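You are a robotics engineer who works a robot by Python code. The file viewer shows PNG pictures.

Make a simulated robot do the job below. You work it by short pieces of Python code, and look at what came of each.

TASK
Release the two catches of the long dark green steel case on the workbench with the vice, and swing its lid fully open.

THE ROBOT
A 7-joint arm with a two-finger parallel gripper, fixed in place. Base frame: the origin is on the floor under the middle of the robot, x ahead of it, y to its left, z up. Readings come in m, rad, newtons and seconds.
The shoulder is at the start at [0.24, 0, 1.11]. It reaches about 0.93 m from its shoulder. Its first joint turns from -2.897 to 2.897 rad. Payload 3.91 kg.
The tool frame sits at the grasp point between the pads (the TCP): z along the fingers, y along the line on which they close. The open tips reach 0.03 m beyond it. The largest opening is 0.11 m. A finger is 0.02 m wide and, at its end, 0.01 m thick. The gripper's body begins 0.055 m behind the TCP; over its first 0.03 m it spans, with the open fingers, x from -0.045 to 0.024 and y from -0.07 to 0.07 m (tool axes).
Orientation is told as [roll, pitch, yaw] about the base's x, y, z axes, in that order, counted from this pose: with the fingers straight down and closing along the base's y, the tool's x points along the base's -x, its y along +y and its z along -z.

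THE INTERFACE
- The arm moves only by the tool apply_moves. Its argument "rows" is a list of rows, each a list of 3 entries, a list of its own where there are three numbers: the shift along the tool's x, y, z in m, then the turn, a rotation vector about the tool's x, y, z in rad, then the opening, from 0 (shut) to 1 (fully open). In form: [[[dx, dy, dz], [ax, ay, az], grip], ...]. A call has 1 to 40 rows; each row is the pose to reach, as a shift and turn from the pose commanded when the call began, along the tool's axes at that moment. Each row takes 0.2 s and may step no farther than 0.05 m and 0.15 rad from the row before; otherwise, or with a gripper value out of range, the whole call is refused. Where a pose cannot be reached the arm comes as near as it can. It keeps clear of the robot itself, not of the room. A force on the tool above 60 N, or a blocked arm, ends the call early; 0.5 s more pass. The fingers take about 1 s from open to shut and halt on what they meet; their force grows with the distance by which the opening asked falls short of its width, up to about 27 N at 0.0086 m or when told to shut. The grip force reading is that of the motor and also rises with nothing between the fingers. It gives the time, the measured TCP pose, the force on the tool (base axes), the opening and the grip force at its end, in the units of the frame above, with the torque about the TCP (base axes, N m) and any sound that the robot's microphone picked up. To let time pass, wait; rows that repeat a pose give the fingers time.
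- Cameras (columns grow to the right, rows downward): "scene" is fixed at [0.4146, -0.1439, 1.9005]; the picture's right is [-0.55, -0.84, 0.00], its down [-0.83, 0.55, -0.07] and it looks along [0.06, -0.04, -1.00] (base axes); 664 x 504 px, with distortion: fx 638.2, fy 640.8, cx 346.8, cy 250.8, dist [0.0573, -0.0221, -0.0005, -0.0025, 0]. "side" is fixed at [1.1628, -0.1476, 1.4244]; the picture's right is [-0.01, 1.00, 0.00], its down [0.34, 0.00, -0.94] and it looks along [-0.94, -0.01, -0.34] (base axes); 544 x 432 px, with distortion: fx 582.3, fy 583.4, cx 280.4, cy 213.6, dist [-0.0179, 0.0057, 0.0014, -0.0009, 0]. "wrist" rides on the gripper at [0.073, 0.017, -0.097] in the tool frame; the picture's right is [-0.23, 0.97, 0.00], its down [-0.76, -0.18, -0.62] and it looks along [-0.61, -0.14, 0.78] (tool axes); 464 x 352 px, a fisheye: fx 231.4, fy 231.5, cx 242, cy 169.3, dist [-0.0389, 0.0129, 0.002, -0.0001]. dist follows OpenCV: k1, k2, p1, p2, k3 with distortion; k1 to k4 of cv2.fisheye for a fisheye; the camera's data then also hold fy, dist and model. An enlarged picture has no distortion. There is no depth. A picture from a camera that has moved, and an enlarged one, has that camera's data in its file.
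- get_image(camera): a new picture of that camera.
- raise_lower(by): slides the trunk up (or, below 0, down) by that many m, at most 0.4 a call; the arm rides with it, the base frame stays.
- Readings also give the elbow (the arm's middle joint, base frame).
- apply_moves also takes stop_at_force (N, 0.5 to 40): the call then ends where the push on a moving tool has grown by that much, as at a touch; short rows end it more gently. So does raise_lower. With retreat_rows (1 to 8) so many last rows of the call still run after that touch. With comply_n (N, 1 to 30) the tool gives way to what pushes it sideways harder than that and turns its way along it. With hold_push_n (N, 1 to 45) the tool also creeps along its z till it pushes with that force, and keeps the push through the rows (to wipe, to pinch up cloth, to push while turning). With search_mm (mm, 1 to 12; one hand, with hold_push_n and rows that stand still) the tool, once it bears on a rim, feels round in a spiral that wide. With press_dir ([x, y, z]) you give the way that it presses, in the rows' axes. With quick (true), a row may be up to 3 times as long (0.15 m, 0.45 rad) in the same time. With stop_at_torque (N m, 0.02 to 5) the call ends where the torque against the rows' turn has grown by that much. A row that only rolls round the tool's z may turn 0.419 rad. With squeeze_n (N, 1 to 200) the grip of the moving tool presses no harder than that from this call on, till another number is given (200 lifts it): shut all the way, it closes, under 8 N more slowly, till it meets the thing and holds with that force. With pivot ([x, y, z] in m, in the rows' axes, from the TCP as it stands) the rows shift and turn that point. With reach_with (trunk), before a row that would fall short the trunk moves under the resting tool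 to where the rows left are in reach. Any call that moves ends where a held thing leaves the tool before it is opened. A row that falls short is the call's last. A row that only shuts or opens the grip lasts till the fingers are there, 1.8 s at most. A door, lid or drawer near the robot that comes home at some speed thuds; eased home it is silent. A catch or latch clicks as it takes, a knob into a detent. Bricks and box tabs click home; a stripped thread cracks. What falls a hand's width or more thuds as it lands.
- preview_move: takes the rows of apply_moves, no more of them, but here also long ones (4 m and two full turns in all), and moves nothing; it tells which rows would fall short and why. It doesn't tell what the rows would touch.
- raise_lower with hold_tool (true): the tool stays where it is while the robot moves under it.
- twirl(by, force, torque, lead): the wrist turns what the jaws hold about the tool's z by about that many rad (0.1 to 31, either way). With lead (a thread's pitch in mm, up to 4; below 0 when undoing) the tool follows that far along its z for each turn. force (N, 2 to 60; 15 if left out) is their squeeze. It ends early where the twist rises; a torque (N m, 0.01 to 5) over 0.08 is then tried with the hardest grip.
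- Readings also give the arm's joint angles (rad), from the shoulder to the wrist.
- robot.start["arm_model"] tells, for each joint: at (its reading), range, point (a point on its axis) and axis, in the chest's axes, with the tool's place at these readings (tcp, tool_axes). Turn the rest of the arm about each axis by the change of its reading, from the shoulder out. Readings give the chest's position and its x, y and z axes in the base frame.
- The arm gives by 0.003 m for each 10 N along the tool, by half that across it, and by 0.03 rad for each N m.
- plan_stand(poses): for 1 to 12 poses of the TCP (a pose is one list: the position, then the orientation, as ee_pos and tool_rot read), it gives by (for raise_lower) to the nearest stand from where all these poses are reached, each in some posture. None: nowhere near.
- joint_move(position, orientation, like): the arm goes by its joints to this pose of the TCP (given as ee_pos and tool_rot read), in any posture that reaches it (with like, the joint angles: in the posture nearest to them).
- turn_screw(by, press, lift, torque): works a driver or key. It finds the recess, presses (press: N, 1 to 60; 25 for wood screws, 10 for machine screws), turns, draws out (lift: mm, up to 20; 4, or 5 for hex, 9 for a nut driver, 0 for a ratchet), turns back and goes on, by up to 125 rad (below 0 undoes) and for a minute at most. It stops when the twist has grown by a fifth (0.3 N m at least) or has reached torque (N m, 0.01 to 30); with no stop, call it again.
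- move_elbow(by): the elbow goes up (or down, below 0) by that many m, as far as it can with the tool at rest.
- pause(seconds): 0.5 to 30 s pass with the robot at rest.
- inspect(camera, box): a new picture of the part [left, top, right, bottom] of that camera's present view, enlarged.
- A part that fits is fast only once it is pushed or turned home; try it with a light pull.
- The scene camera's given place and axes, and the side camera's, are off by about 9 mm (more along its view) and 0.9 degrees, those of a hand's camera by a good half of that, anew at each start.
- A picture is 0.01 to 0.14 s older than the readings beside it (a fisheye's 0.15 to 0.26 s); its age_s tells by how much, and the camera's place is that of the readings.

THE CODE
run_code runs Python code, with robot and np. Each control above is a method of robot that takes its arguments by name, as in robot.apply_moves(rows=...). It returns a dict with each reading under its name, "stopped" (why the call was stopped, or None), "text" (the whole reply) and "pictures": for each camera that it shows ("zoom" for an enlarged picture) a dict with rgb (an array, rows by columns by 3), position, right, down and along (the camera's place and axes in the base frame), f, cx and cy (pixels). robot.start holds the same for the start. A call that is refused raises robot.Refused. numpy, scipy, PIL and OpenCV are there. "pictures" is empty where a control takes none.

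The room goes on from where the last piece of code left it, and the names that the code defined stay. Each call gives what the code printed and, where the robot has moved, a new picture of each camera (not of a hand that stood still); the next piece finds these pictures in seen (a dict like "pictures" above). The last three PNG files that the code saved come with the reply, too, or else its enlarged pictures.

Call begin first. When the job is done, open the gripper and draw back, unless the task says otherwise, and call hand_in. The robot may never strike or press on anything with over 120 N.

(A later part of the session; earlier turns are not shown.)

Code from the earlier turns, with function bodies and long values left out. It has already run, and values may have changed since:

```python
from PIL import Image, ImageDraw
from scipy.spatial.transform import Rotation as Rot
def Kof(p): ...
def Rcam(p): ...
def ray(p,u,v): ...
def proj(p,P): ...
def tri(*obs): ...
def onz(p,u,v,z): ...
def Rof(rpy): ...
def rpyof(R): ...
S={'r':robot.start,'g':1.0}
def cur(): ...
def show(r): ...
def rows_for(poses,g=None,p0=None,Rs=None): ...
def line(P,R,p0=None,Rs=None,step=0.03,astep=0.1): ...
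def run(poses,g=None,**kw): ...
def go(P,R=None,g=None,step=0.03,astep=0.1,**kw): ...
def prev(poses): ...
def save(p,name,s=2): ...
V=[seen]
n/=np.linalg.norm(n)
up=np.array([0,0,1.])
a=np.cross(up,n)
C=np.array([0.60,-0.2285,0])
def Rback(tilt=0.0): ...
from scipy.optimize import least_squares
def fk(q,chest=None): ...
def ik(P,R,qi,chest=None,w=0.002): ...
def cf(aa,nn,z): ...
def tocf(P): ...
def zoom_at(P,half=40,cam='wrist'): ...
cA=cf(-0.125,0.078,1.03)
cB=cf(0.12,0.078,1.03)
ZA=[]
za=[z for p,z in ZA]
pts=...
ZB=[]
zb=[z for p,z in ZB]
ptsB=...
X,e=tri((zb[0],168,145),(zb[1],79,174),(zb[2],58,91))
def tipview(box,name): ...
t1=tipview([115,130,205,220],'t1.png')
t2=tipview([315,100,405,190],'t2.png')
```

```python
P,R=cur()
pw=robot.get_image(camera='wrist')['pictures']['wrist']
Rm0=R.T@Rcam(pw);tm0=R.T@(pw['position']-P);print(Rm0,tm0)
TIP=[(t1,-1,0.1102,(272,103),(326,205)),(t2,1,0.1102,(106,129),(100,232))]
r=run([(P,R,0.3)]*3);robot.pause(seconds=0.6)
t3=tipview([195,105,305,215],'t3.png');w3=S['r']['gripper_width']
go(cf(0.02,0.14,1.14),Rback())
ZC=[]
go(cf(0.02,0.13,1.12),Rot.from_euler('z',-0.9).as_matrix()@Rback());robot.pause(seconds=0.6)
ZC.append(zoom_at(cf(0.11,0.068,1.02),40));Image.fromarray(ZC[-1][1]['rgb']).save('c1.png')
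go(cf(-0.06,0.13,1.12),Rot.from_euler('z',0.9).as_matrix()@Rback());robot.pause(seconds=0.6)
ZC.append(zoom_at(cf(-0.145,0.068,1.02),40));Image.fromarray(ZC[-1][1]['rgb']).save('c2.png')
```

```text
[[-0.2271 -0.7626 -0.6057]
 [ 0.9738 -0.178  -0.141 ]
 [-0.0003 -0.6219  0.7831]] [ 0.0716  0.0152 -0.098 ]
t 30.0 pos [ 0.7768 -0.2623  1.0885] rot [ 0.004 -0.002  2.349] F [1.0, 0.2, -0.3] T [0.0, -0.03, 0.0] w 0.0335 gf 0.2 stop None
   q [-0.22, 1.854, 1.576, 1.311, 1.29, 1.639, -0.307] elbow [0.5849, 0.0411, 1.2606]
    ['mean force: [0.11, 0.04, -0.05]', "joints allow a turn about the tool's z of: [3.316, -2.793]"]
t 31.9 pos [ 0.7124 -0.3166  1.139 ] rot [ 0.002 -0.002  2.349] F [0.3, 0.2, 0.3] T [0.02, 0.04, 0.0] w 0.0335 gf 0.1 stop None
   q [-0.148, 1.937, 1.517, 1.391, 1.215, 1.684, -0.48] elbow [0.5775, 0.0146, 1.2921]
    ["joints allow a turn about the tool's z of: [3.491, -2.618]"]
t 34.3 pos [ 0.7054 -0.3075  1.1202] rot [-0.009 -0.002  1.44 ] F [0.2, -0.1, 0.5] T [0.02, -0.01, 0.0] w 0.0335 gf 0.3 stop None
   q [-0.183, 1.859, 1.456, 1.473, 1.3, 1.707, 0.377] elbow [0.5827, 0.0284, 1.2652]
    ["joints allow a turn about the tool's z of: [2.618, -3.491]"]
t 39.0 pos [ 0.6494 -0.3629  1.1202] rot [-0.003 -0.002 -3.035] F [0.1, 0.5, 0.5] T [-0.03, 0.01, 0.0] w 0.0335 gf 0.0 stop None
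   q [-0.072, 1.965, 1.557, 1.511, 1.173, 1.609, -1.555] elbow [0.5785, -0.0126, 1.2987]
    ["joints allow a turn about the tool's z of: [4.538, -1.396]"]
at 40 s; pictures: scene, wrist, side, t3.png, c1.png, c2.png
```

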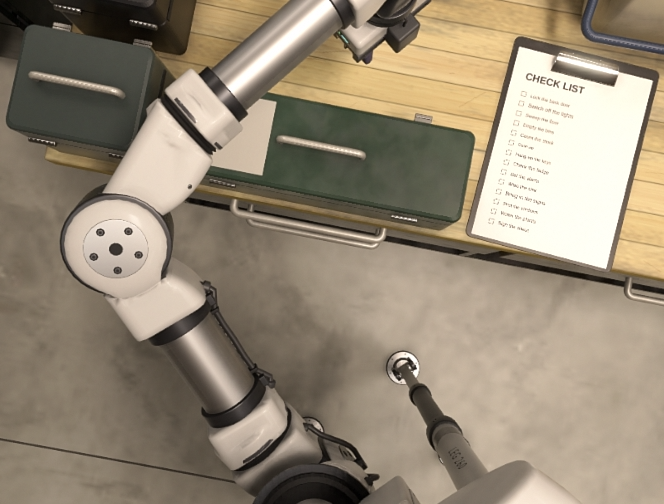

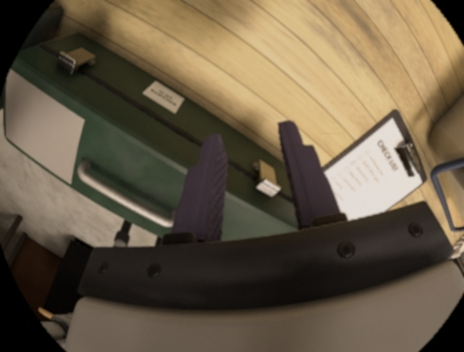

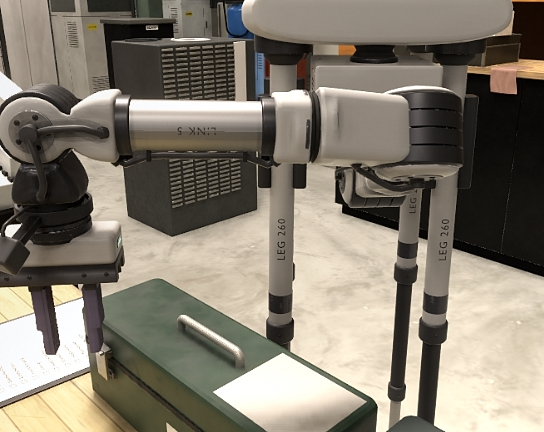

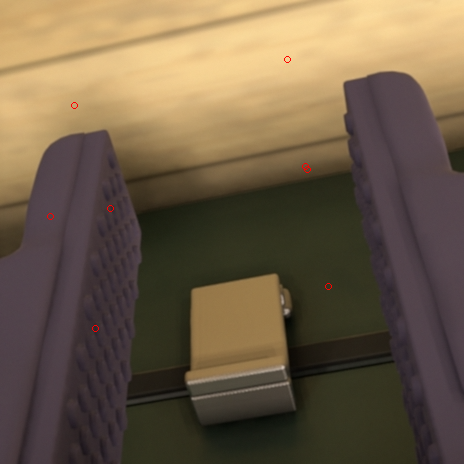

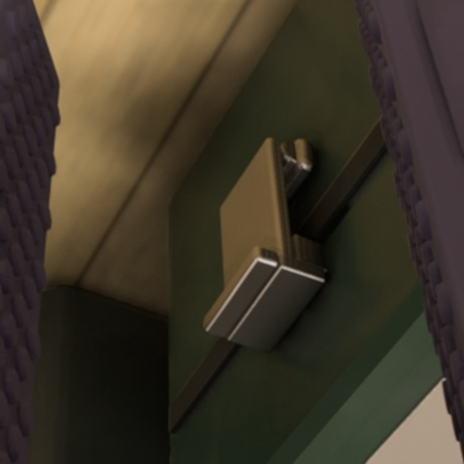

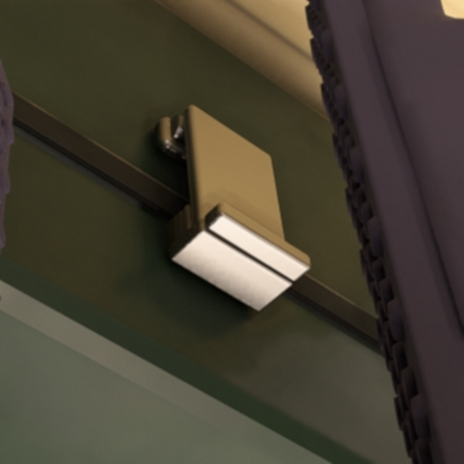

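```python
ps=robot.start['pictures']['wrist'];Rs_=Rof(robot.start['tool_rot'])
Rm=Rs_.T@Rcam(ps);tm=Rs_.T@(ps['position']-np.array(robot.start['ee_pos']));print(Rm,tm)
def toolof(p):
    R=Rcam(p)@Rm.T;return p['position']-R@tm,R
def corr(z,p,x=None):
    if x is None: x=XC
    P,R=toolof(p);dR=R@Rot.from_rotvec(x[:3]).as_matrix()@R.T
    o=dict(z);o['position']=z['position']+R@x[3:6]
    for k in('right','down','along'):o[k]=dR@z[k]
    return o
obs=[]
for k,v in pts.items():
    for (p,z),uv in zip(ZA,v): obs.append(('A'+k,p,z,uv))
for k,v in ptsB.items():
    for (p,z),uv in zip(ZB,v): obs.append(('B'+k,p,z,uv))
for k,uv in {'hook_back_R':(325,280),'hook_front_R':(281,266),'lip_top_R':(259,258),'lip_top_L':(205,329),'hook_front_L':(228,339),'hook_back_L':(270,351),'plate_bot_R':(269,138),'plate_bot_L':(220,208)}.items(): obs.append(('B'+k,*ZC[0],uv))
for k,uv in {'hook_back_L':(172,259),'hook_back_R':(258,310),'hook_front_L':(204,231),'hook_front_R':(292,283),'lip_top_L':(221,215),'lip_top_R':(309,266),'plate_bot_L':(193,105),'plate_bot_R':(271,156)}.items(): obs.append(('A'+k,*ZC[1],uv))
names=sorted(set(o[0] for o in obs))
X0=np.array([tri(*[(o[2],*o[3]) for o in obs if o[0]==k])[0] for k in names])
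tips=[(t1,(0.01,-0.0551,0.03),(272,103)),(t1,(-0.01,-0.0551,0.03),(326,205)),(t2,(0.01,0.0551,0.03),(106,129)),(t2,(-0.01,0.0551,0.03),(100,232)),(t3,(0.01,-0.0168,0.03),(106,130)),(t3,(0.01,0.0168,0.03),(345,82)),(t3,(-0.01,-0.0168,0.03),(141,232))]
def tipres(x):
    out=[]
    for z,pt,uv in tips:
        P,R=toolof(pw); zc=corr(z,pw,x);o,d=ray(zc,*uv);X=P+R@np.array(pt);out.append(R.T@((X-o)-d*((X-o)@d)))
    return np.array(out)
def res(x,wt):
    X=x[6:].reshape(-1,3);out=[]
    for k,p,z,uv in obs:
        zc=corr(z,p,x);o,d=ray(zc,*uv);v=X[names.index(k)]-o;out+=list((v-d*(v@d))/0.001)
    out+=list(wt*tipres(x).ravel()/0.001)
    out+=list(x[:3]/0.009)+list(x[3:6]/0.004)
    return np.array(out)
for wt in (0,2):
    s=least_squares(res,np.r_[np.zeros(6),X0.ravel()],args=(wt,),max_nfev=15)
    print(wt,s.x[:6],np.sqrt(np.mean(s.fun[:len(obs)*3]**2)));print(tipres(s.x)*1000)
    for k,X in zip(names,s.x[6:].reshape(-1,3)):print(k,tocf(X))
XC=s.x[:6]
```

```text
[[-0.2274 -0.7608 -0.6078]
 [ 0.9738 -0.1792 -0.1402]
 [-0.0023 -0.6237  0.7816]] [ 0.0729  0.0165 -0.0965]
0 [ 0.0122 -0.0016  0.0067  0.0007 -0.0032  0.    ] 0.5281629084931609
[[ 2.3694  2.6738  2.7995]
 [ 2.2168  2.7933  3.1542]
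 [ 3.2842 -2.7429  2.7621]
 [ 3.025  -2.5141  3.024 ]
 [ 2.9994  1.0236  1.8669]
 [ 3.4372 -2.1736  1.9605]
 [ 2.7632  1.0144  2.1824]]
Ahook_back_L [-0.1278  0.0589  1.0338]
Ahook_back_R [-0.1509  0.0588  1.0337]
Ahook_front_L [-0.1275  0.0688  1.034 ]
Ahook_front_R [-0.1512  0.0683  1.0333]
Alip_top_L [-0.1278  0.0732  1.033 ]
Alip_top_R [-0.1507  0.0728  1.0323]
Aplate_bot_L [-0.1271  0.0687  0.9935]
Aplate_bot_R [-0.1508  0.0683  0.9927]
Bhook_back_L [0.1288 0.0573 1.035 ]
Bhook_back_R [0.1057 0.0572 1.0348]
Bhook_front_L [0.1288 0.0672 1.0356]
Bhook_front_R [0.1054 0.0673 1.0356]
Blip_top_L [0.1285 0.0725 1.0354]
Blip_top_R [0.1058 0.0721 1.035 ]
Bplate_bot_L [0.1291 0.0673 0.9948]
Bplate_bot_R [0.1059 0.067  0.9947]
2 [ 0.0089  0.0013 -0.0004 -0.0001 -0.0049  0.008 ] 0.5417456856716288
[[ 0.1945  0.15    0.1884]
 [-0.4995  0.449  -0.0921]
 [ 0.4451  0.0523  0.2187]
 [-0.2869 -0.076  -0.1716]
 [ 0.1334  0.2009  0.1199]
 [ 0.3452 -1.064   0.2421]
 [-0.6284  0.2393 -0.3788]]
Ahook_back_L [-0.1278  0.059   1.0257]
Ahook_back_R [-0.1508  0.0592  1.0258]
Ahook_front_L [-0.1274  0.069   1.026 ]
Ahook_front_R [-0.151   0.0686  1.0254]
Alip_top_L [-0.1276  0.0734  1.0251]
Alip_top_R [-0.1505  0.0731  1.0244]
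Aplate_bot_L [-0.1271  0.0689  0.9855]
Aplate_bot_R [-0.1508  0.0687  0.9848]
Bhook_back_L [0.1288 0.0568 1.0264]
Bhook_back_R [0.1057 0.0569 1.0264]
Bhook_front_L [0.1288 0.0666 1.0271]
Bhook_front_R [0.1055 0.0669 1.0271]
Blip_top_L [0.1285 0.072  1.0269]
Blip_top_R [0.1059 0.0717 1.0266]
Bplate_bot_L [0.129  0.0667 0.9862]
Bplate_bot_R [0.1058 0.0666 0.9862]
at 40 s; pictures: none, as the robot has not moved
```

```python
XS=dict(zip(names,s.x[6:].reshape(-1,3)))
mA=np.mean([XS['A'+k] for k in('hook_front_L','hook_front_R','plate_bot_L','plate_bot_R')],0)
mB=np.mean([XS['B'+k] for k in('hook_front_L','hook_front_R','plate_bot_L','plate_bot_R')],0)
a=mB-mA;a[2]=0;a/=np.linalg.norm(a);n=np.cross(a,up)
C=(mA+mB)/2;C[2]=0   # new origin: n=0 at the catch plates' outer face
print(a,n,C,tocf(mA),tocf(mB))
aA=tocf(mA)[0];aB=tocf(mB)[0]
go(cf(aA,0.02,1.12),Rback(),g=0.0)
go(cf(aA,0.004,1.095),Rback(),g=0.0)
r=robot.pause(seconds=0.6);S['r']=r;show(r);print(tocf(r['ee_pos']))
zq=zoom_at(cf(aA,0,1.03),45)
```

```text
[0.7083 0.7059 0.    ] [ 0.7059 -0.7083  0.    ] [ 0.6397 -0.2845  0.    ] [-0.1282  0.      1.0054] [ 0.1282 -0.      1.0066]
t 41.8 pos [ 0.5617 -0.3907  1.1202] rot [0.001 0.001 2.358] F [0.2, 0.1, -0.2] T [-0.01, -0.02, 0.0] w 0.0 gf 19.4 stop None
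   q [-0.01, 1.918, 1.452, 1.681, 1.211, 1.642, -0.918] elbow [0.5766, -0.0318, 1.2861]
    ["joints allow a turn about the tool's z of: [3.84, -2.094]"]
t 42.6 pos [ 0.5516 -0.3791  1.0973] rot [0.002 0.003 2.349] F [0.5, -1.0, 0.7] T [0.03, 0.06, 0.0] w 0.0 gf 19.1 stop None
   q [-0.047, 1.883, 1.457, 1.768, 1.243, 1.614, -0.955] elbow [0.582, -0.018, 1.2708]
    ["joints allow a turn about the tool's z of: [4.014, -2.094]"]
t 43.2 pos [ 0.5515 -0.3792  1.0975] rot [0.002 0.001 2.349] F [-0.7, 1.0, 0.1] T [0.01, 0.01, 0.0] w 0.0 gf 19.5 stop None
   q [-0.047, 1.883, 1.457, 1.768, 1.241, 1.614, -0.953] elbow [0.582, -0.018, 1.2708]
    ['mean force: [0.25, -0.03, -0.32]']
[-0.1293  0.0048  1.0975]
at 43 s; pictures: scene, wrist, side, 061_zoom.png
```

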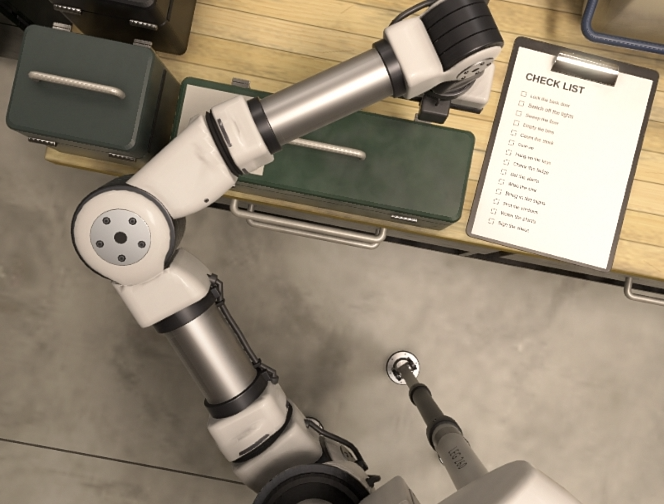

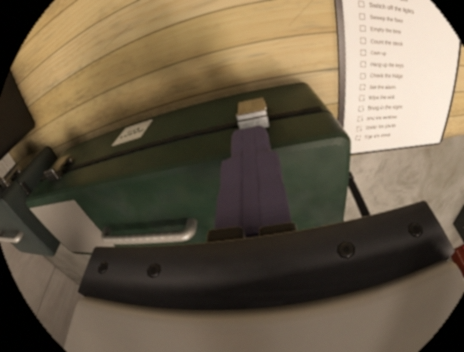

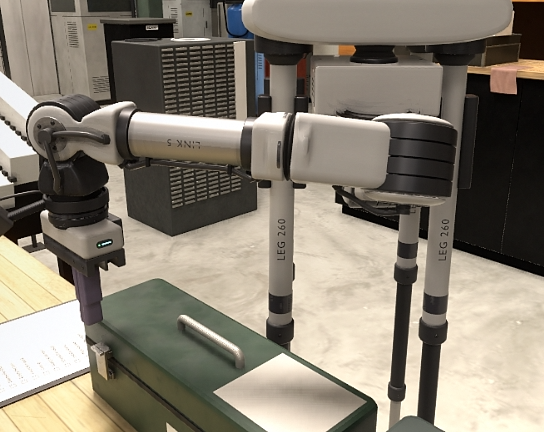

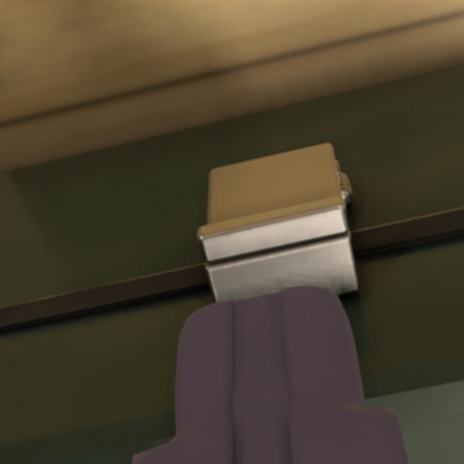

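```python
r=go(cf(aA,0.004,1.048),Rback(),g=0.0,step=0.002,stop_at_force=3)
print(tocf(r['ee_pos']))
zs=robot.inspect(camera='side',box=[60,310,140,390])
zq=zoom_at(cf(aA,0,1.02),45)
```

```text
t 48.2 pos [ 0.5526 -0.3767  1.0566] rot [ 0.002 -0.001  2.356] F [-0.6, 0.1, 0.2] T [0.02, 0.01, -0.01] w 0.0 gf 18.8 stop stopped in row 22: the force on the tool changed by as much as was asked; the commanded pose now lies on the row's line, as far along as the tool got
   q [-0.054, 1.838, 1.518, 1.812, 1.297, 1.555, -0.977] elbow [0.5884, -0.0167, 1.2554]
    ["joints allow a turn about the tool's z of: [4.014, -2.094]", "stopped in row 22: the force on the tool changed by as much as was asked; the commanded pose now lies on the row's line, as far along as the tool got"]
[-0.1267  0.0038  1.0566]
at 48 s; pictures: scene, wrist, side, 064_zoom.png, 066_zoom.png
```

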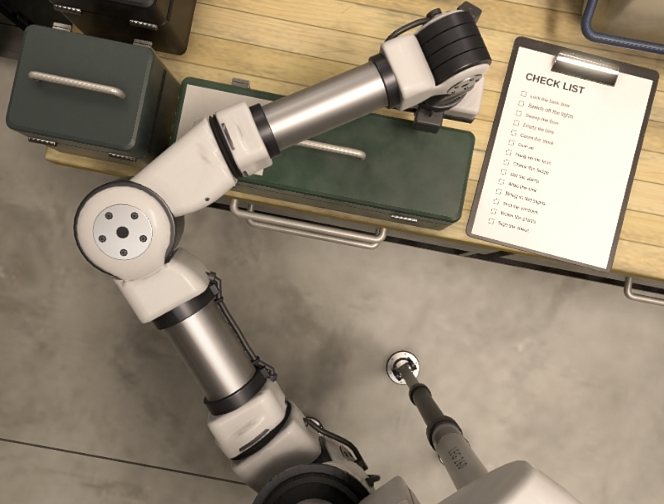

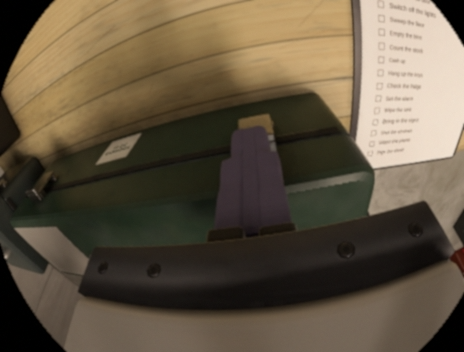

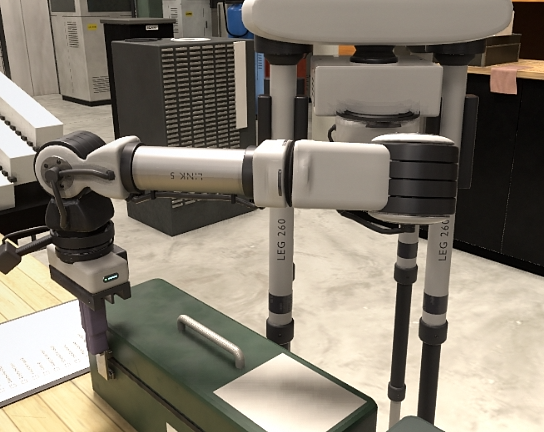

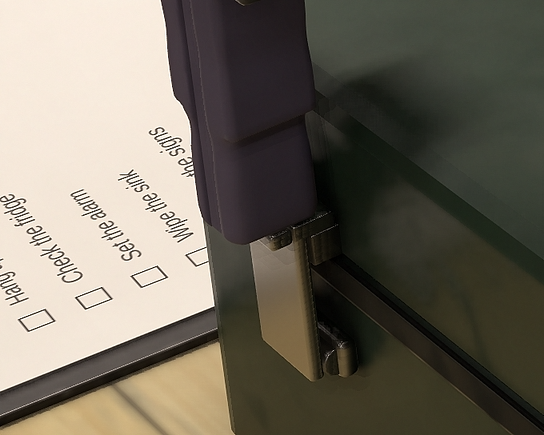

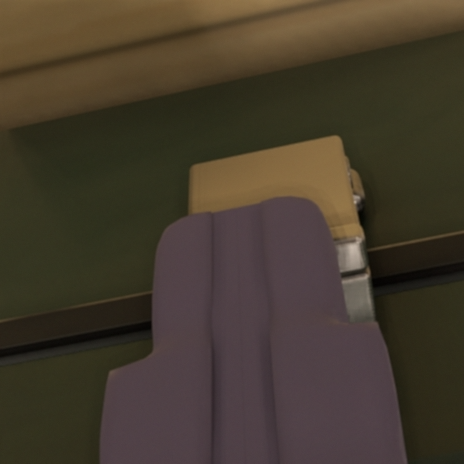

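```python
aA=-0.1285
go(cf(aA,0.006,1.066),Rback(),g=0.0)
run([(cf(aA,0.006,1.066),Rback(),0.38)]*4)
r=go(cf(aA,0.006,1.040),Rback(),step=0.004,stop_at_force=4);print(tocf(r['ee_pos']))
zs=robot.inspect(camera='side',box=[60,310,140,390])
zq=zoom_at(cf(aA,0,1.02),45)
```

```text
t 48.7 pos [ 0.5526 -0.378   1.0638] rot [ 0.002 -0.001  2.357] F [0.3, 0.5, -0.3] T [-0.01, 0.04, 0.01] w 0.0 gf 19.2 stop None
   q [-0.049, 1.848, 1.508, 1.799, 1.285, 1.566, -0.976] elbow [0.5872, -0.0176, 1.2623]
    ["joints allow a turn about the tool's z of: [4.014, -2.094]"]
t 49.6 pos [ 0.5532 -0.3811  1.0673] rot [ 0.002 -0.001  2.349] F [0.1, 0.2, -0.1] T [0.0, 0.01, 0.0] w 0.042 gf 0.1 stop None
   q [-0.042, 1.85, 1.504, 1.789, 1.283, 1.571, -0.965] elbow [0.587, -0.0219, 1.26]
    ['mean force: [-0.35, -0.03, -0.36]', "joints allow a turn about the tool's z of: [4.014, -2.094]"]
t 51.4 pos [ 0.5536 -0.3786  1.0408] rot [0.002 0.    2.359] F [0.7, 0.0, -0.2] T [-0.01, 0.05, -0.02] w 0.042 gf 0.1 stop None
   q [-0.047, 1.82, 1.546, 1.817, 1.321, 1.532, -0.984] elbow [0.5884, -0.0199, 1.2498]
    ["joints allow a turn about the tool's z of: [4.014, -2.094]"]
[-0.1274  0.0059  1.0408]
at 51 s; pictures: scene, wrist, side, 071_zoom.png, 073_zoom.png
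```

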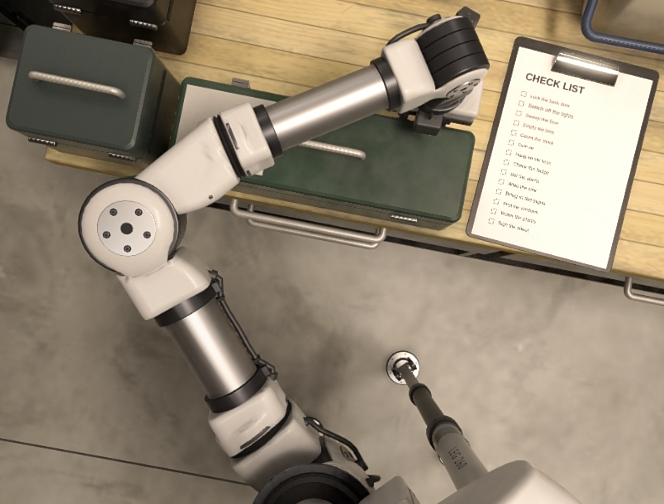

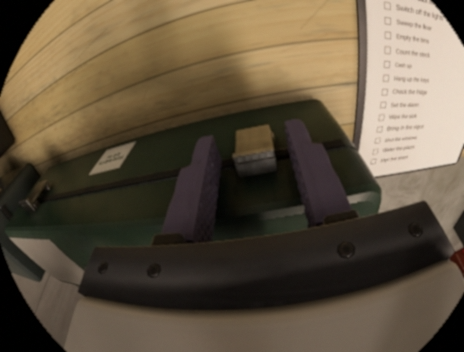

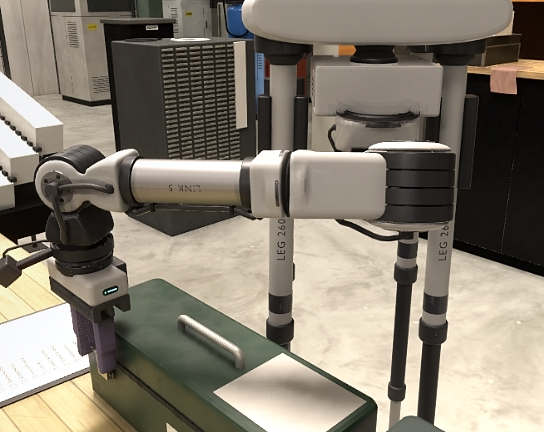

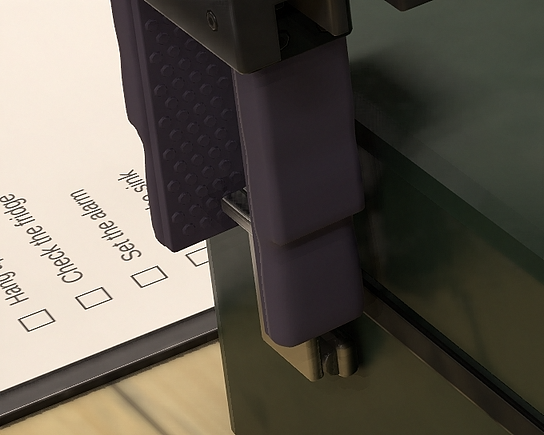

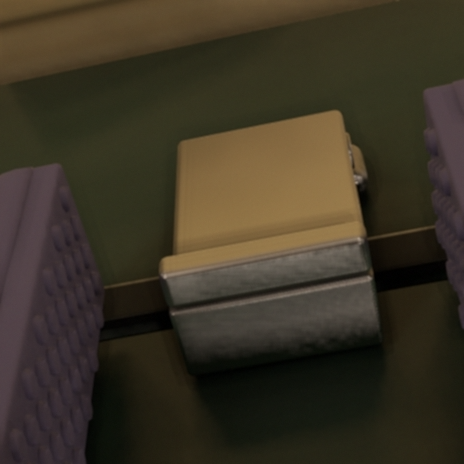

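```python
r=run([(cf(aA,0.006,1.040),Rback(),0.0)]*4,squeeze_n=25)
print(tocf(r['ee_pos']))
def arc(piv,P,R,angs):
    # positive angle: top swings toward +n
    ax=np.cross(up,n);out=[]
    for t in angs:
        Q=Rot.from_rotvec(ax*t).as_matrix();out.append((piv+Q@(P-piv),Q@R))
    return out
pivA=cf(aA,-0.005,0.990)
PA0=cf(aA,0.006,1.040)
for k in range(3):
    r=run(arc(pivA,PA0,Rback(),np.linspace(0.1*k,0.1*k+0.1,5)[1:]),stop_at_force=14);print(tocf(r['ee_pos']))
    if r['stopped']:break
zs=robot.inspect(camera='side',box=[50,310,140,400])
zq=zoom_at(cf(aA,0.005,1.015),45)
```

```text
t 52.5 pos [ 0.5521 -0.3798  1.0385] rot [-0.007  0.006  2.351] F [2.4, -1.5, 0.3] T [-0.08, -0.04, -0.01] w 0.0239 gf 27.5 stop None
   q [-0.042, 1.822, 1.55, 1.819, 1.33, 1.531, -0.983] elbow [0.5926, -0.0155, 1.2508]
    ['mean force: [1.61, -0.03, 0.02]', "joints allow a turn about the tool's z of: [4.014, -2.094]"]
[-0.1293  0.0057  1.0385]
t 53.7 pos [ 0.5549 -0.3831  1.0381] rot [ 0.003 -0.098  2.352] F [-2.9, 1.7, 0.1] T [0.09, -0.11, 0.02] w 0.0239 gf 26.9 stop None
   q [0.002, 1.806, 1.566, 1.723, 1.257, 1.599, -0.93] elbow [0.5894, -0.036, 1.2436]
    ["joints allow a turn about the tool's z of: [3.84, -2.094]"]
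[-0.1296  0.01    1.0381]
t 54.9 pos [ 0.56   -0.386   1.0351] rot [ 0.005 -0.199  2.359] F [-2.1, -4.2, -0.9] T [-0.17, -0.1, 0.04] w 0.0239 gf 27.0 stop None
   q [0.049, 1.791, 1.583, 1.621, 1.197, 1.67, -0.888] elbow [0.5882, -0.0493, 1.2374]
    ["joints allow a turn about the tool's z of: [3.84, -2.269]"]
[-0.1281  0.0157  1.0351]
t 56.1 pos [ 0.5639 -0.3898  1.0337] rot [-0.001 -0.3    2.356] F [-0.9, 0.7, -3.4] T [-0.24, 0.02, 0.03] w 0.0238 gf 27.3 stop None
   q [0.101, 1.775, 1.606, 1.52, 1.143, 1.749, -0.848] elbow [0.5855, -0.0723, 1.2315]
    ["joints allow a turn about the tool's z of: [3.84, -2.269]"]
[-0.128   0.0211  1.0337]
at 56 s; pictures: scene, wrist, side, 079_zoom.png, 081_zoom.png
```

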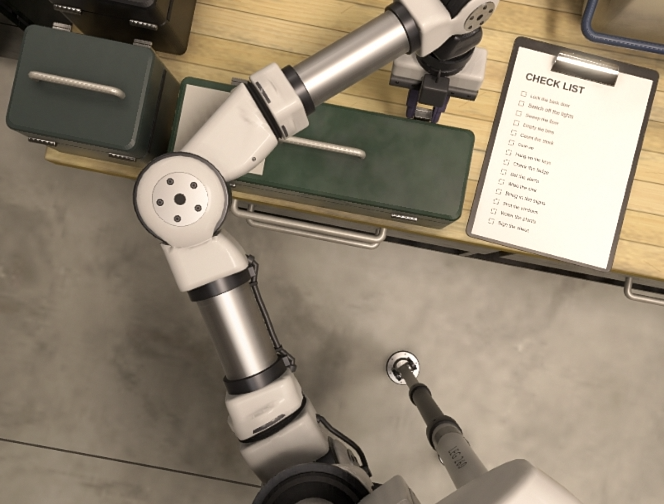

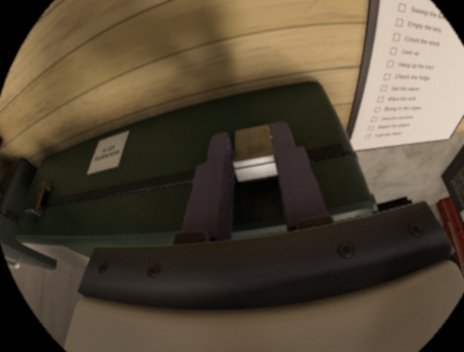

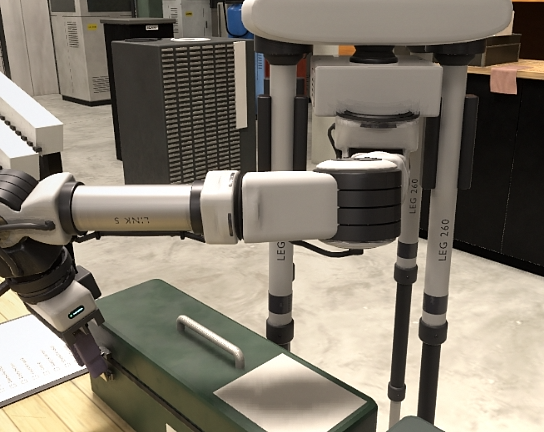

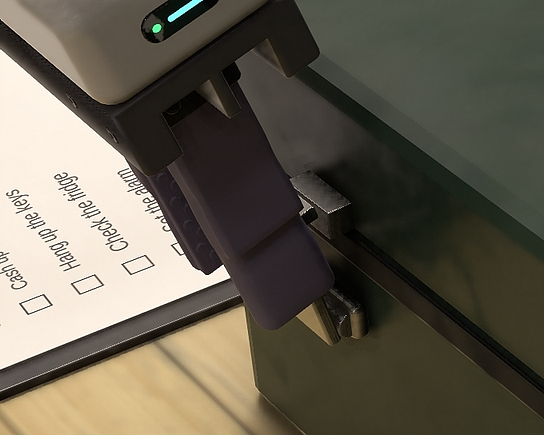

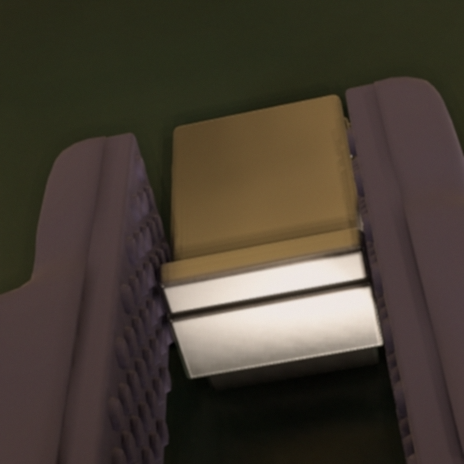

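```python
def catch_pose(aa,th,tilt,P0n=0.006,P0z=1.040):
    piv=cf(aa,-0.005,0.990);c0=cf(aa,0.001,1.023);ax=np.cross(up,n)
    c=piv+Rot.from_rotvec(ax*th).apply(c0-piv)
    Q=Rot.from_rotvec(ax*tilt).as_matrix()
    return c+Q@(cf(aa,P0n,P0z)-c0),Q@Rback()
prev([catch_pose(aA,t,min(t,0.55)) for t in np.arange(0.35,1.5,0.05)])
for t0 in (0.3,0.5,0.7):
    r=run([catch_pose(aA,t,min(t,0.55)) for t in np.linspace(t0,t0+0.2,6)[1:]],stop_at_force=8);print(tocf(r['ee_pos']))
    if r['stopped']:break
zs=robot.inspect(camera='side',box=[40,320,130,410])
zq=zoom_at(cf(aA,0.015,1.005),45)
```

```text
every row is in reach
t 57.6 pos [ 0.568  -0.3946  1.0299] rot [-0.003 -0.504  2.356] F [0.8, 3.7, -1.6] T [-0.2, -0.1, 0.22] w 0.0239 gf 27.1 stop None
   q [0.218, 1.801, 1.749, 1.312, 0.972, 1.847, -0.737] elbow [0.5739, -0.1091, 1.2395]
    ["joints allow a turn about the tool's z of: [3.84, -2.443]"]
[-0.1285  0.0274  1.0299]
t 58.8 pos [ 0.5731 -0.3989  1.0266] rot [ 0.001 -0.558  2.357] F [-3.2, 5.7, -0.5] T [0.01, 0.24, 0.09] w 0.0239 gf 27.2 stop None
   q [0.265, 1.824, 1.824, 1.23, 0.899, 1.868, -0.681] elbow [0.5688, -0.1238, 1.2403]
    ["joints allow a turn about the tool's z of: [3.665, -2.618]"]
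[-0.1279  0.034   1.0266]
t 60.2 pos [ 0.5772 -0.403   1.0196] rot [ 0.005 -0.548  2.351] F [2.3, 2.4, 5.8] T [0.0, 0.32, 0.18] w 0.024 gf 27.0 stop None
   q [0.276, 1.813, 1.829, 1.211, 0.915, 1.859, -0.665] elbow [0.5694, -0.1288, 1.2362]
    ["joints allow a turn about the tool's z of: [3.665, -2.618]"]
[-0.1279  0.0398  1.0196]
at 60 s; pictures: scene, wrist, side, 087_zoom.png, 089_zoom.png
```

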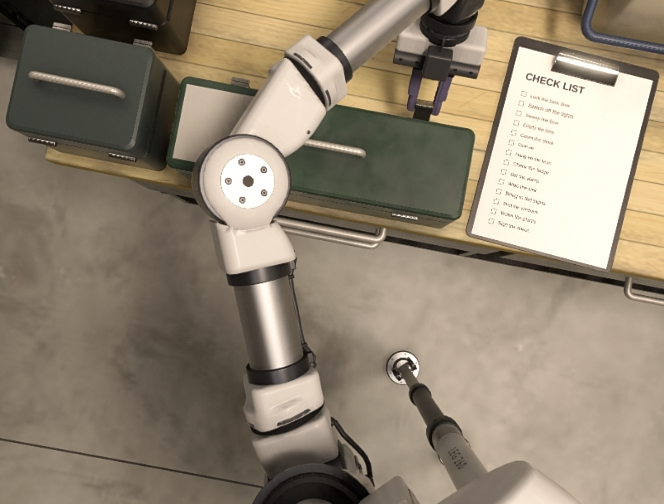

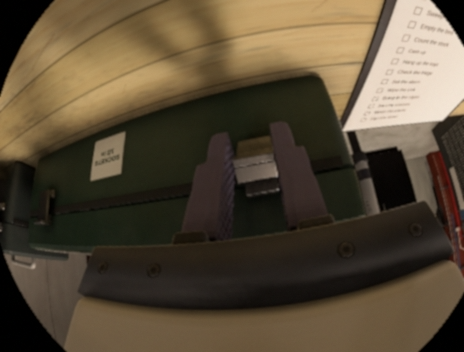

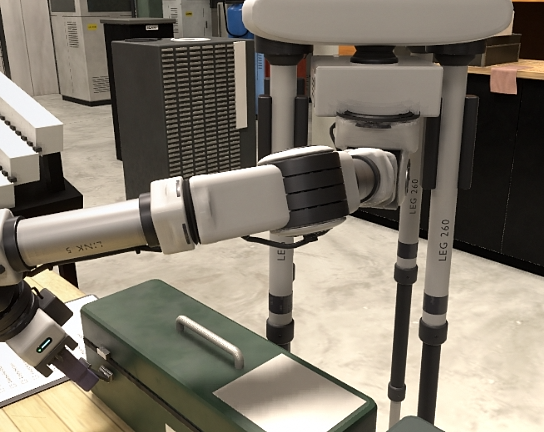

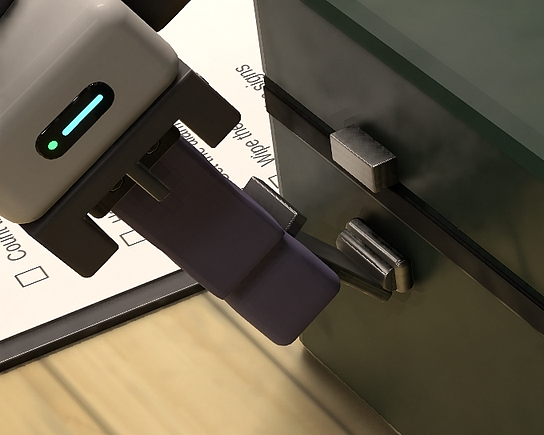

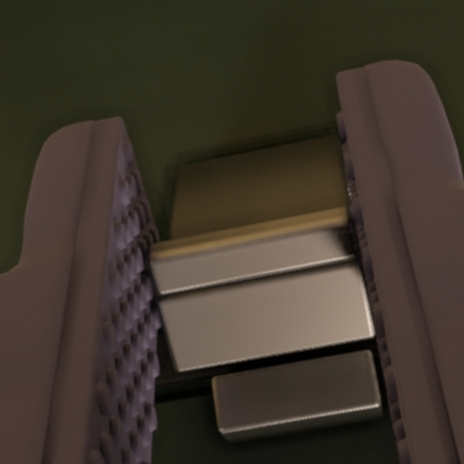

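```python
r=run([catch_pose(aA,0.9,0.55)]*3,squeeze_n=8)
for t0 in (0.9,1.1):
    r=run([catch_pose(aA,t,0.55) for t in np.linspace(t0,t0+0.2,6)[1:]],stop_at_force=6);print(tocf(r['ee_pos']))
    if r['stopped']:break
P,R=cur()
run([(P,R,0.38)]*4)
go(P-R[:,2]*0.04,R,step=0.01)
zs=robot.inspect(camera='side',box=[40,320,130,410])
zq=zoom_at(cf(aA,0.015,1.0),45)
```

```text
t 61.1 pos [ 0.576  -0.4025  1.0171] rot [-0.005 -0.548  2.35 ] F [8.1, 0.5, 4.0] T [-0.01, 0.01, -0.03] w 0.024 gf 8.9 stop None
   q [0.281, 1.812, 1.834, 1.21, 0.922, 1.861, -0.663] elbow [0.5665, -0.1303, 1.2359]
    ['mean force: [7.57, 2.13, 4.28]', "joints allow a turn about the tool's z of: [3.665, -2.618]"]
t 62.6 pos [ 0.5783 -0.4038  1.0113] rot [-0.005 -0.547  2.36 ] F [6.8, 1.9, 3.6] T [0.01, 0.06, -0.01] w 0.0239 gf 8.6 stop None
   q [0.283, 1.803, 1.84, 1.208, 0.927, 1.85, -0.668] elbow [0.5675, -0.1317, 1.2339]
    ["joints allow a turn about the tool's z of: [3.665, -2.618]"]
[-0.1277  0.0412  1.0113]
t 64.0 pos [ 0.5761 -0.4045  1.007 ] rot [-0.003 -0.551  2.353] F [5.4, 3.8, 6.3] T [0.07, 0.03, -0.01] w 0.0239 gf 8.4 stop None
   q [0.286, 1.794, 1.843, 1.203, 0.93, 1.85, -0.661] elbow [0.5709, -0.1303, 1.2277]
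    ["joints allow a turn about the tool's z of: [3.665, -2.618]"]
[-0.1297  0.0401  1.007 ]
t 65.7 pos [ 0.576  -0.4046  1.0067] rot [-0.001 -0.551  2.354] F [0.0, 0.1, -1.5] T [-0.01, -0.07, 0.0] w 0.042 gf 0.0 stop None
   q [0.284, 1.796, 1.843, 1.206, 0.93, 1.847, -0.663] elbow [0.5709, -0.1303, 1.2277]
    ['mean force: [-0.11, 0.15, -0.42]', "joints allow a turn about the tool's z of: [3.665, -2.618]"]
t 67.2 pos [ 0.5864 -0.4203  1.0361] rot [-0.001 -0.551  2.353] F [-0.3, 0.4, -0.3] T [0.01, 0.02, 0.02] w 0.042 gf 0.0 stop None
   q [0.34, 1.815, 1.831, 1.082, 0.922, 1.922, -0.623] elbow [0.5589, -0.1479, 1.238]
    ["joints allow a turn about the tool's z of: [3.665, -2.618]"]
at 67 s; pictures: scene, wrist, side, 096_zoom.png, 098_zoom.png
```

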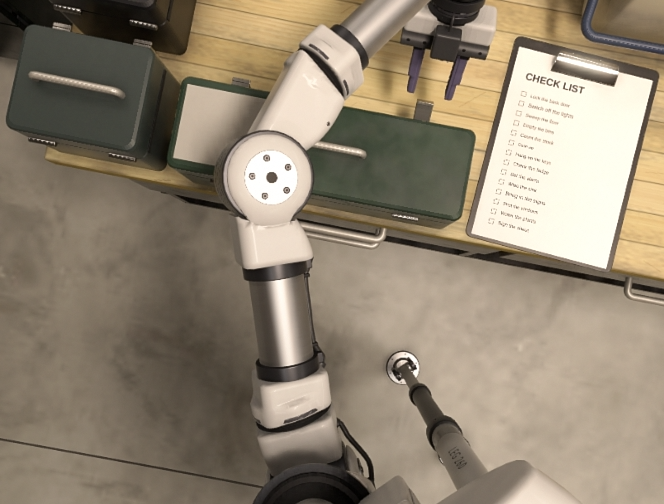

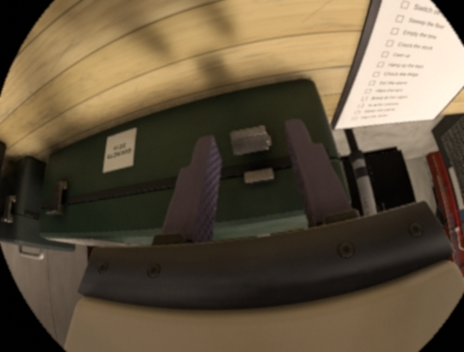

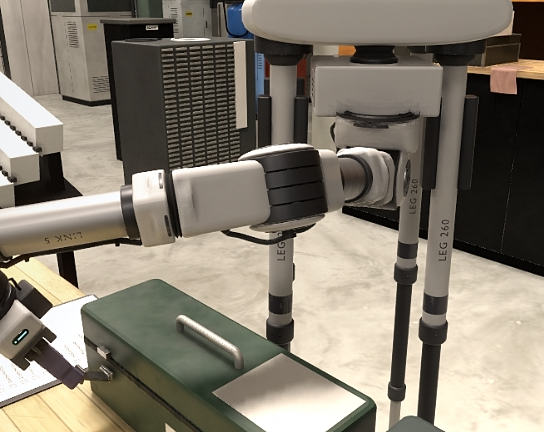

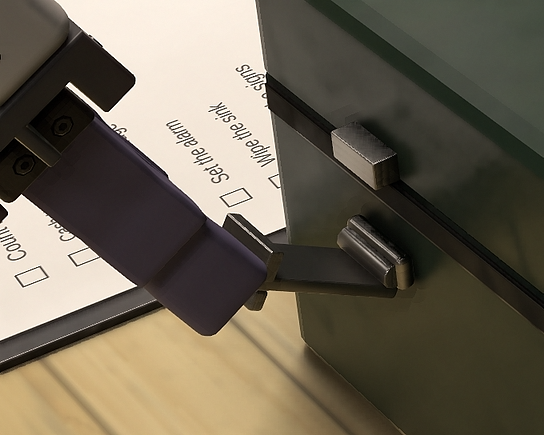

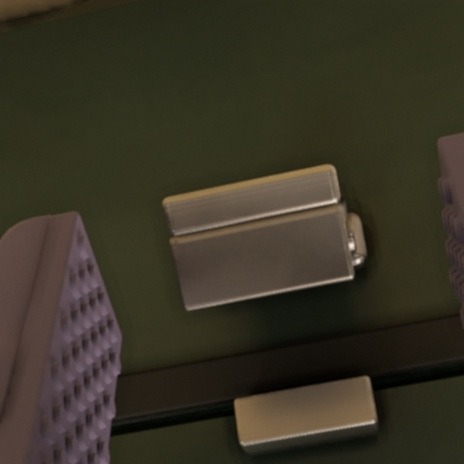

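```python
sc=robot.start['pictures']['scene']
print('black case foot',tocf(onz(sc,185,52,0.93)),tocf(onz(sc,196,0,0.93)),'catchB in scene',tocf(onz(sc,241,82,1.03)), 'small case',tocf(onz(sc,157,53,1.075)))
go(cf(aA,0.07,1.12),Rback(0.2))
go(cf(0.09,0.06,1.12),Rback())
robot.pause(seconds=0.6)
ZD=[zoom_at(cf(aB,0,1.015),40)]
go(cf(aB,0.03,1.085),Rback(),step=0.01,stop_at_force=6)
robot.pause(seconds=0.6)
ZD.append(zoom_at(cf(aB,0,1.015),40))
for i,(p,z) in enumerate(ZD):
    zc=corr(z,p)
    print({k[1:]:proj(zc,XS[k])[0].round(0) for k in XS if k[0]=='B'})
```

```text
black case foot [0.2623 0.0614 0.93  ] [0.2633 0.1447 0.93  ] catchB in scene [0.1447 0.0038 1.03  ] small case [0.2494 0.0044 1.075 ]
t 68.5 pos [ 0.5995 -0.4236  1.121 ] rot [-0.002 -0.201  2.353] F [0.3, 0.0, 0.3] T [0.03, 0.02, 0.03] w 0.042 gf 0.1 stop None
   q [0.201, 2.002, 1.705, 1.283, 0.998, 1.733, -0.675] elbow [0.5549, -0.1004, 1.3081]
    ["joints allow a turn about the tool's z of: [3.665, -2.443]"]
t 70.6 pos [ 0.7465 -0.2636  1.1175] rot [0.003 0.001 2.357] F [0.1, -0.2, 0.5] T [0.01, 0.0, 0.01] w 0.042 gf 0.1 stop None
   q [-0.258, 1.963, 1.6, 1.403, 1.175, 1.607, -0.363] elbow [0.5722, 0.0531, 1.2954]
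    ["joints allow a turn about the tool's z of: [3.316, -2.618]"]
t 73.9 pos [ 0.7531 -0.2143  1.0864] rot [ 0.002 -0.001  2.35 ] F [-0.2, -0.3, 0.0] T [0.03, 0.03, 0.01] w 0.042 gf 0.0 stop None
   q [-0.387, 1.93, 1.607, 1.517, 1.208, 1.555, -0.326] elbow [0.5672, 0.0938, 1.2839]
    ["joints allow a turn about the tool's z of: [3.316, -2.793]"]
{'hook_back_L': array([222., 347.]), 'hook_back_R': array([343., 326.]), 'hook_front_L': array([206., 308.]), 'hook_front_R': array([332., 286.]), 'lip_top_L': array([199., 284.]), 'lip_top_R': array([324., 263.]), 'plate_bot_L': array([225., 183.]), 'plate_bot_R': array([335., 163.])}
{'hook_back_L': array([214., 375.]), 'hook_back_R': array([369., 347.]), 'hook_front_L': array([199., 324.]), 'hook_front_R': array([361., 293.]), 'lip_top_L': array([193., 293.]), 'lip_top_R': array([354., 264.]), 'plate_bot_L': array([196., 183.]), 'plate_bot_R': array([334., 156.])}
at 74 s; pictures: scene, wrist, side, 104_zoom.png, 108_zoom.png
```

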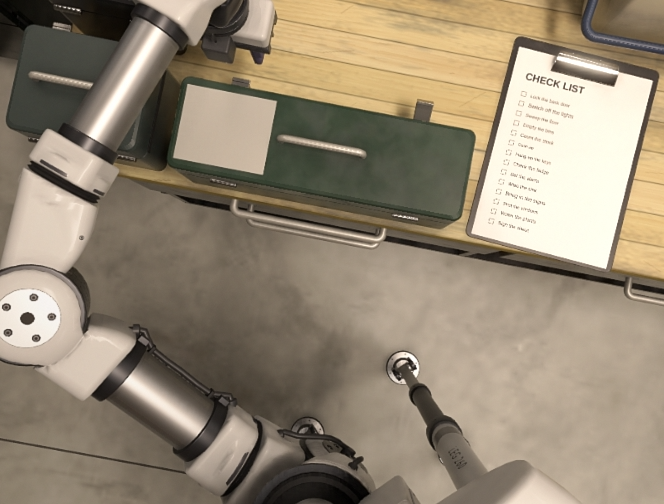

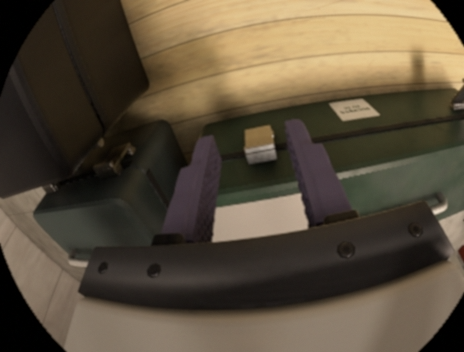

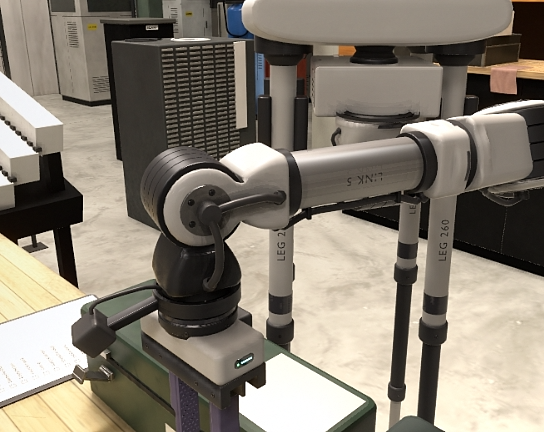

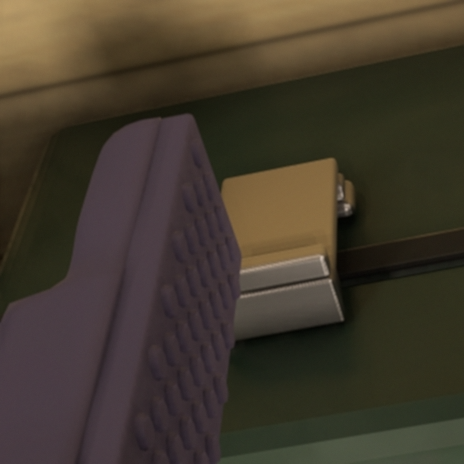

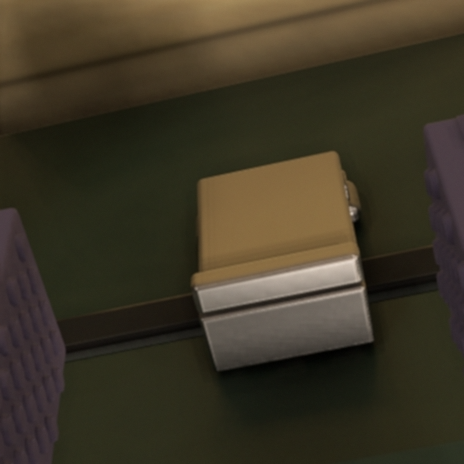

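```python
aB=0.1277
go(cf(aB,0.0068,1.066),Rback(),step=0.008,stop_at_force=4)
r=go(cf(aB,0.0068,1.0405),Rback(),step=0.004,stop_at_force=4);print(tocf(r['ee_pos']))
assert not r['stopped']
zq=zoom_at(cf(aB,0,1.02),45)
r=run([(cf(aB,0.0068,1.0405),Rback(),0.0)]*4,squeeze_n=20)
def cpB(t): 
    P,R=catch_pose(aB,t,min(t,0.55));return P+n*0.0012+up*0.0005,R
for t0 in (0,0.15,0.3):
    r=run([cpB(t) for t in np.linspace(t0,t0+0.15,6)[1:]],stop_at_force=12);print(tocf(r['ee_pos']))
    if r['stopped']:break
zq=zoom_at(cf(aB,0.01,1.015),45)
```

```text
t 76.1 pos [ 0.7334 -0.2     1.0663] rot [0.002 0.001 2.356] F [-0.1, -0.1, 0.2] T [-0.01, -0.01, 0.02] w 0.042 gf 0.0 stop None
   q [-0.454, 1.92, 1.613, 1.632, 1.222, 1.51, -0.377] elbow [0.562, 0.1151, 1.2818]
    ["joints allow a turn about the tool's z of: [3.316, -2.618]"]
t 77.9 pos [ 0.737  -0.1994  1.0404] rot [-0.007 -0.002  2.357] F [1.1, 0.4, -0.6] T [-0.02, 0.02, -0.01] w 0.042 gf 0.1 stop None
   q [-0.449, 1.892, 1.649, 1.644, 1.26, 1.477, -0.384] elbow [0.5624, 0.1164, 1.271]
    ["joints allow a turn about the tool's z of: [3.316, -2.618]"]
[0.129  0.0084 1.0404]
t 78.8 pos [ 0.7331 -0.1997  1.0413] rot [0.003 0.001 2.356] F [0.5, 0.5, -0.1] T [0.0, 0.03, -0.03] w 0.024 gf 19.2 stop None
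   q [-0.456, 1.89, 1.644, 1.655, 1.255, 1.473, -0.386] elbow [0.5593, 0.1206, 1.2714]
    ['mean force: [0.1, -0.05, 0.04]', "joints allow a turn about the tool's z of: [3.316, -2.618]"]
t 80.3 pos [ 0.7388 -0.2047  1.039 ] rot [ 0.006 -0.148  2.351] F [-1.9, -4.2, 1.6] T [-0.12, 0.02, 0.05] w 0.024 gf 16.4 stop None
   q [-0.347, 1.881, 1.695, 1.504, 1.196, 1.613, -0.332] elbow [0.5765, 0.0857, 1.2667]
    ["joints allow a turn about the tool's z of: [3.316, -2.793]"]
[0.1266 0.0134 1.039 ]
t 81.7 pos [ 0.7459 -0.2103  1.0341] rot [ 0.    -0.302  2.355] F [-1.4, -3.0, 2.6] T [-0.11, 0.26, 0.07] w 0.024 gf 15.2 stop None
   q [-0.227, 1.862, 1.756, 1.335, 1.159, 1.758, -0.283] elbow [0.5847, 0.0436, 1.254]
    ["joints allow a turn about the tool's z of: [3.316, -2.793]"]
[0.1276 0.0224 1.0341]
t 83.1 pos [ 0.7497 -0.2156  1.0301] rot [-0.001 -0.445  2.357] F [-4.0, -4.6, -0.6] T [-0.1, -0.01, 0.1] w 0.024 gf 16.0 stop None
   q [-0.119, 1.847, 1.831, 1.178, 1.117, 1.881, -0.225] elbow [0.5924, 0.0079, 1.2472]
    ["joints allow a turn about the tool's z of: [3.142, -2.967]"]
[0.1266 0.0289 1.0301]
at 83 s; pictures: scene, wrist, side, 113_zoom.png, 119_zoom.png
```

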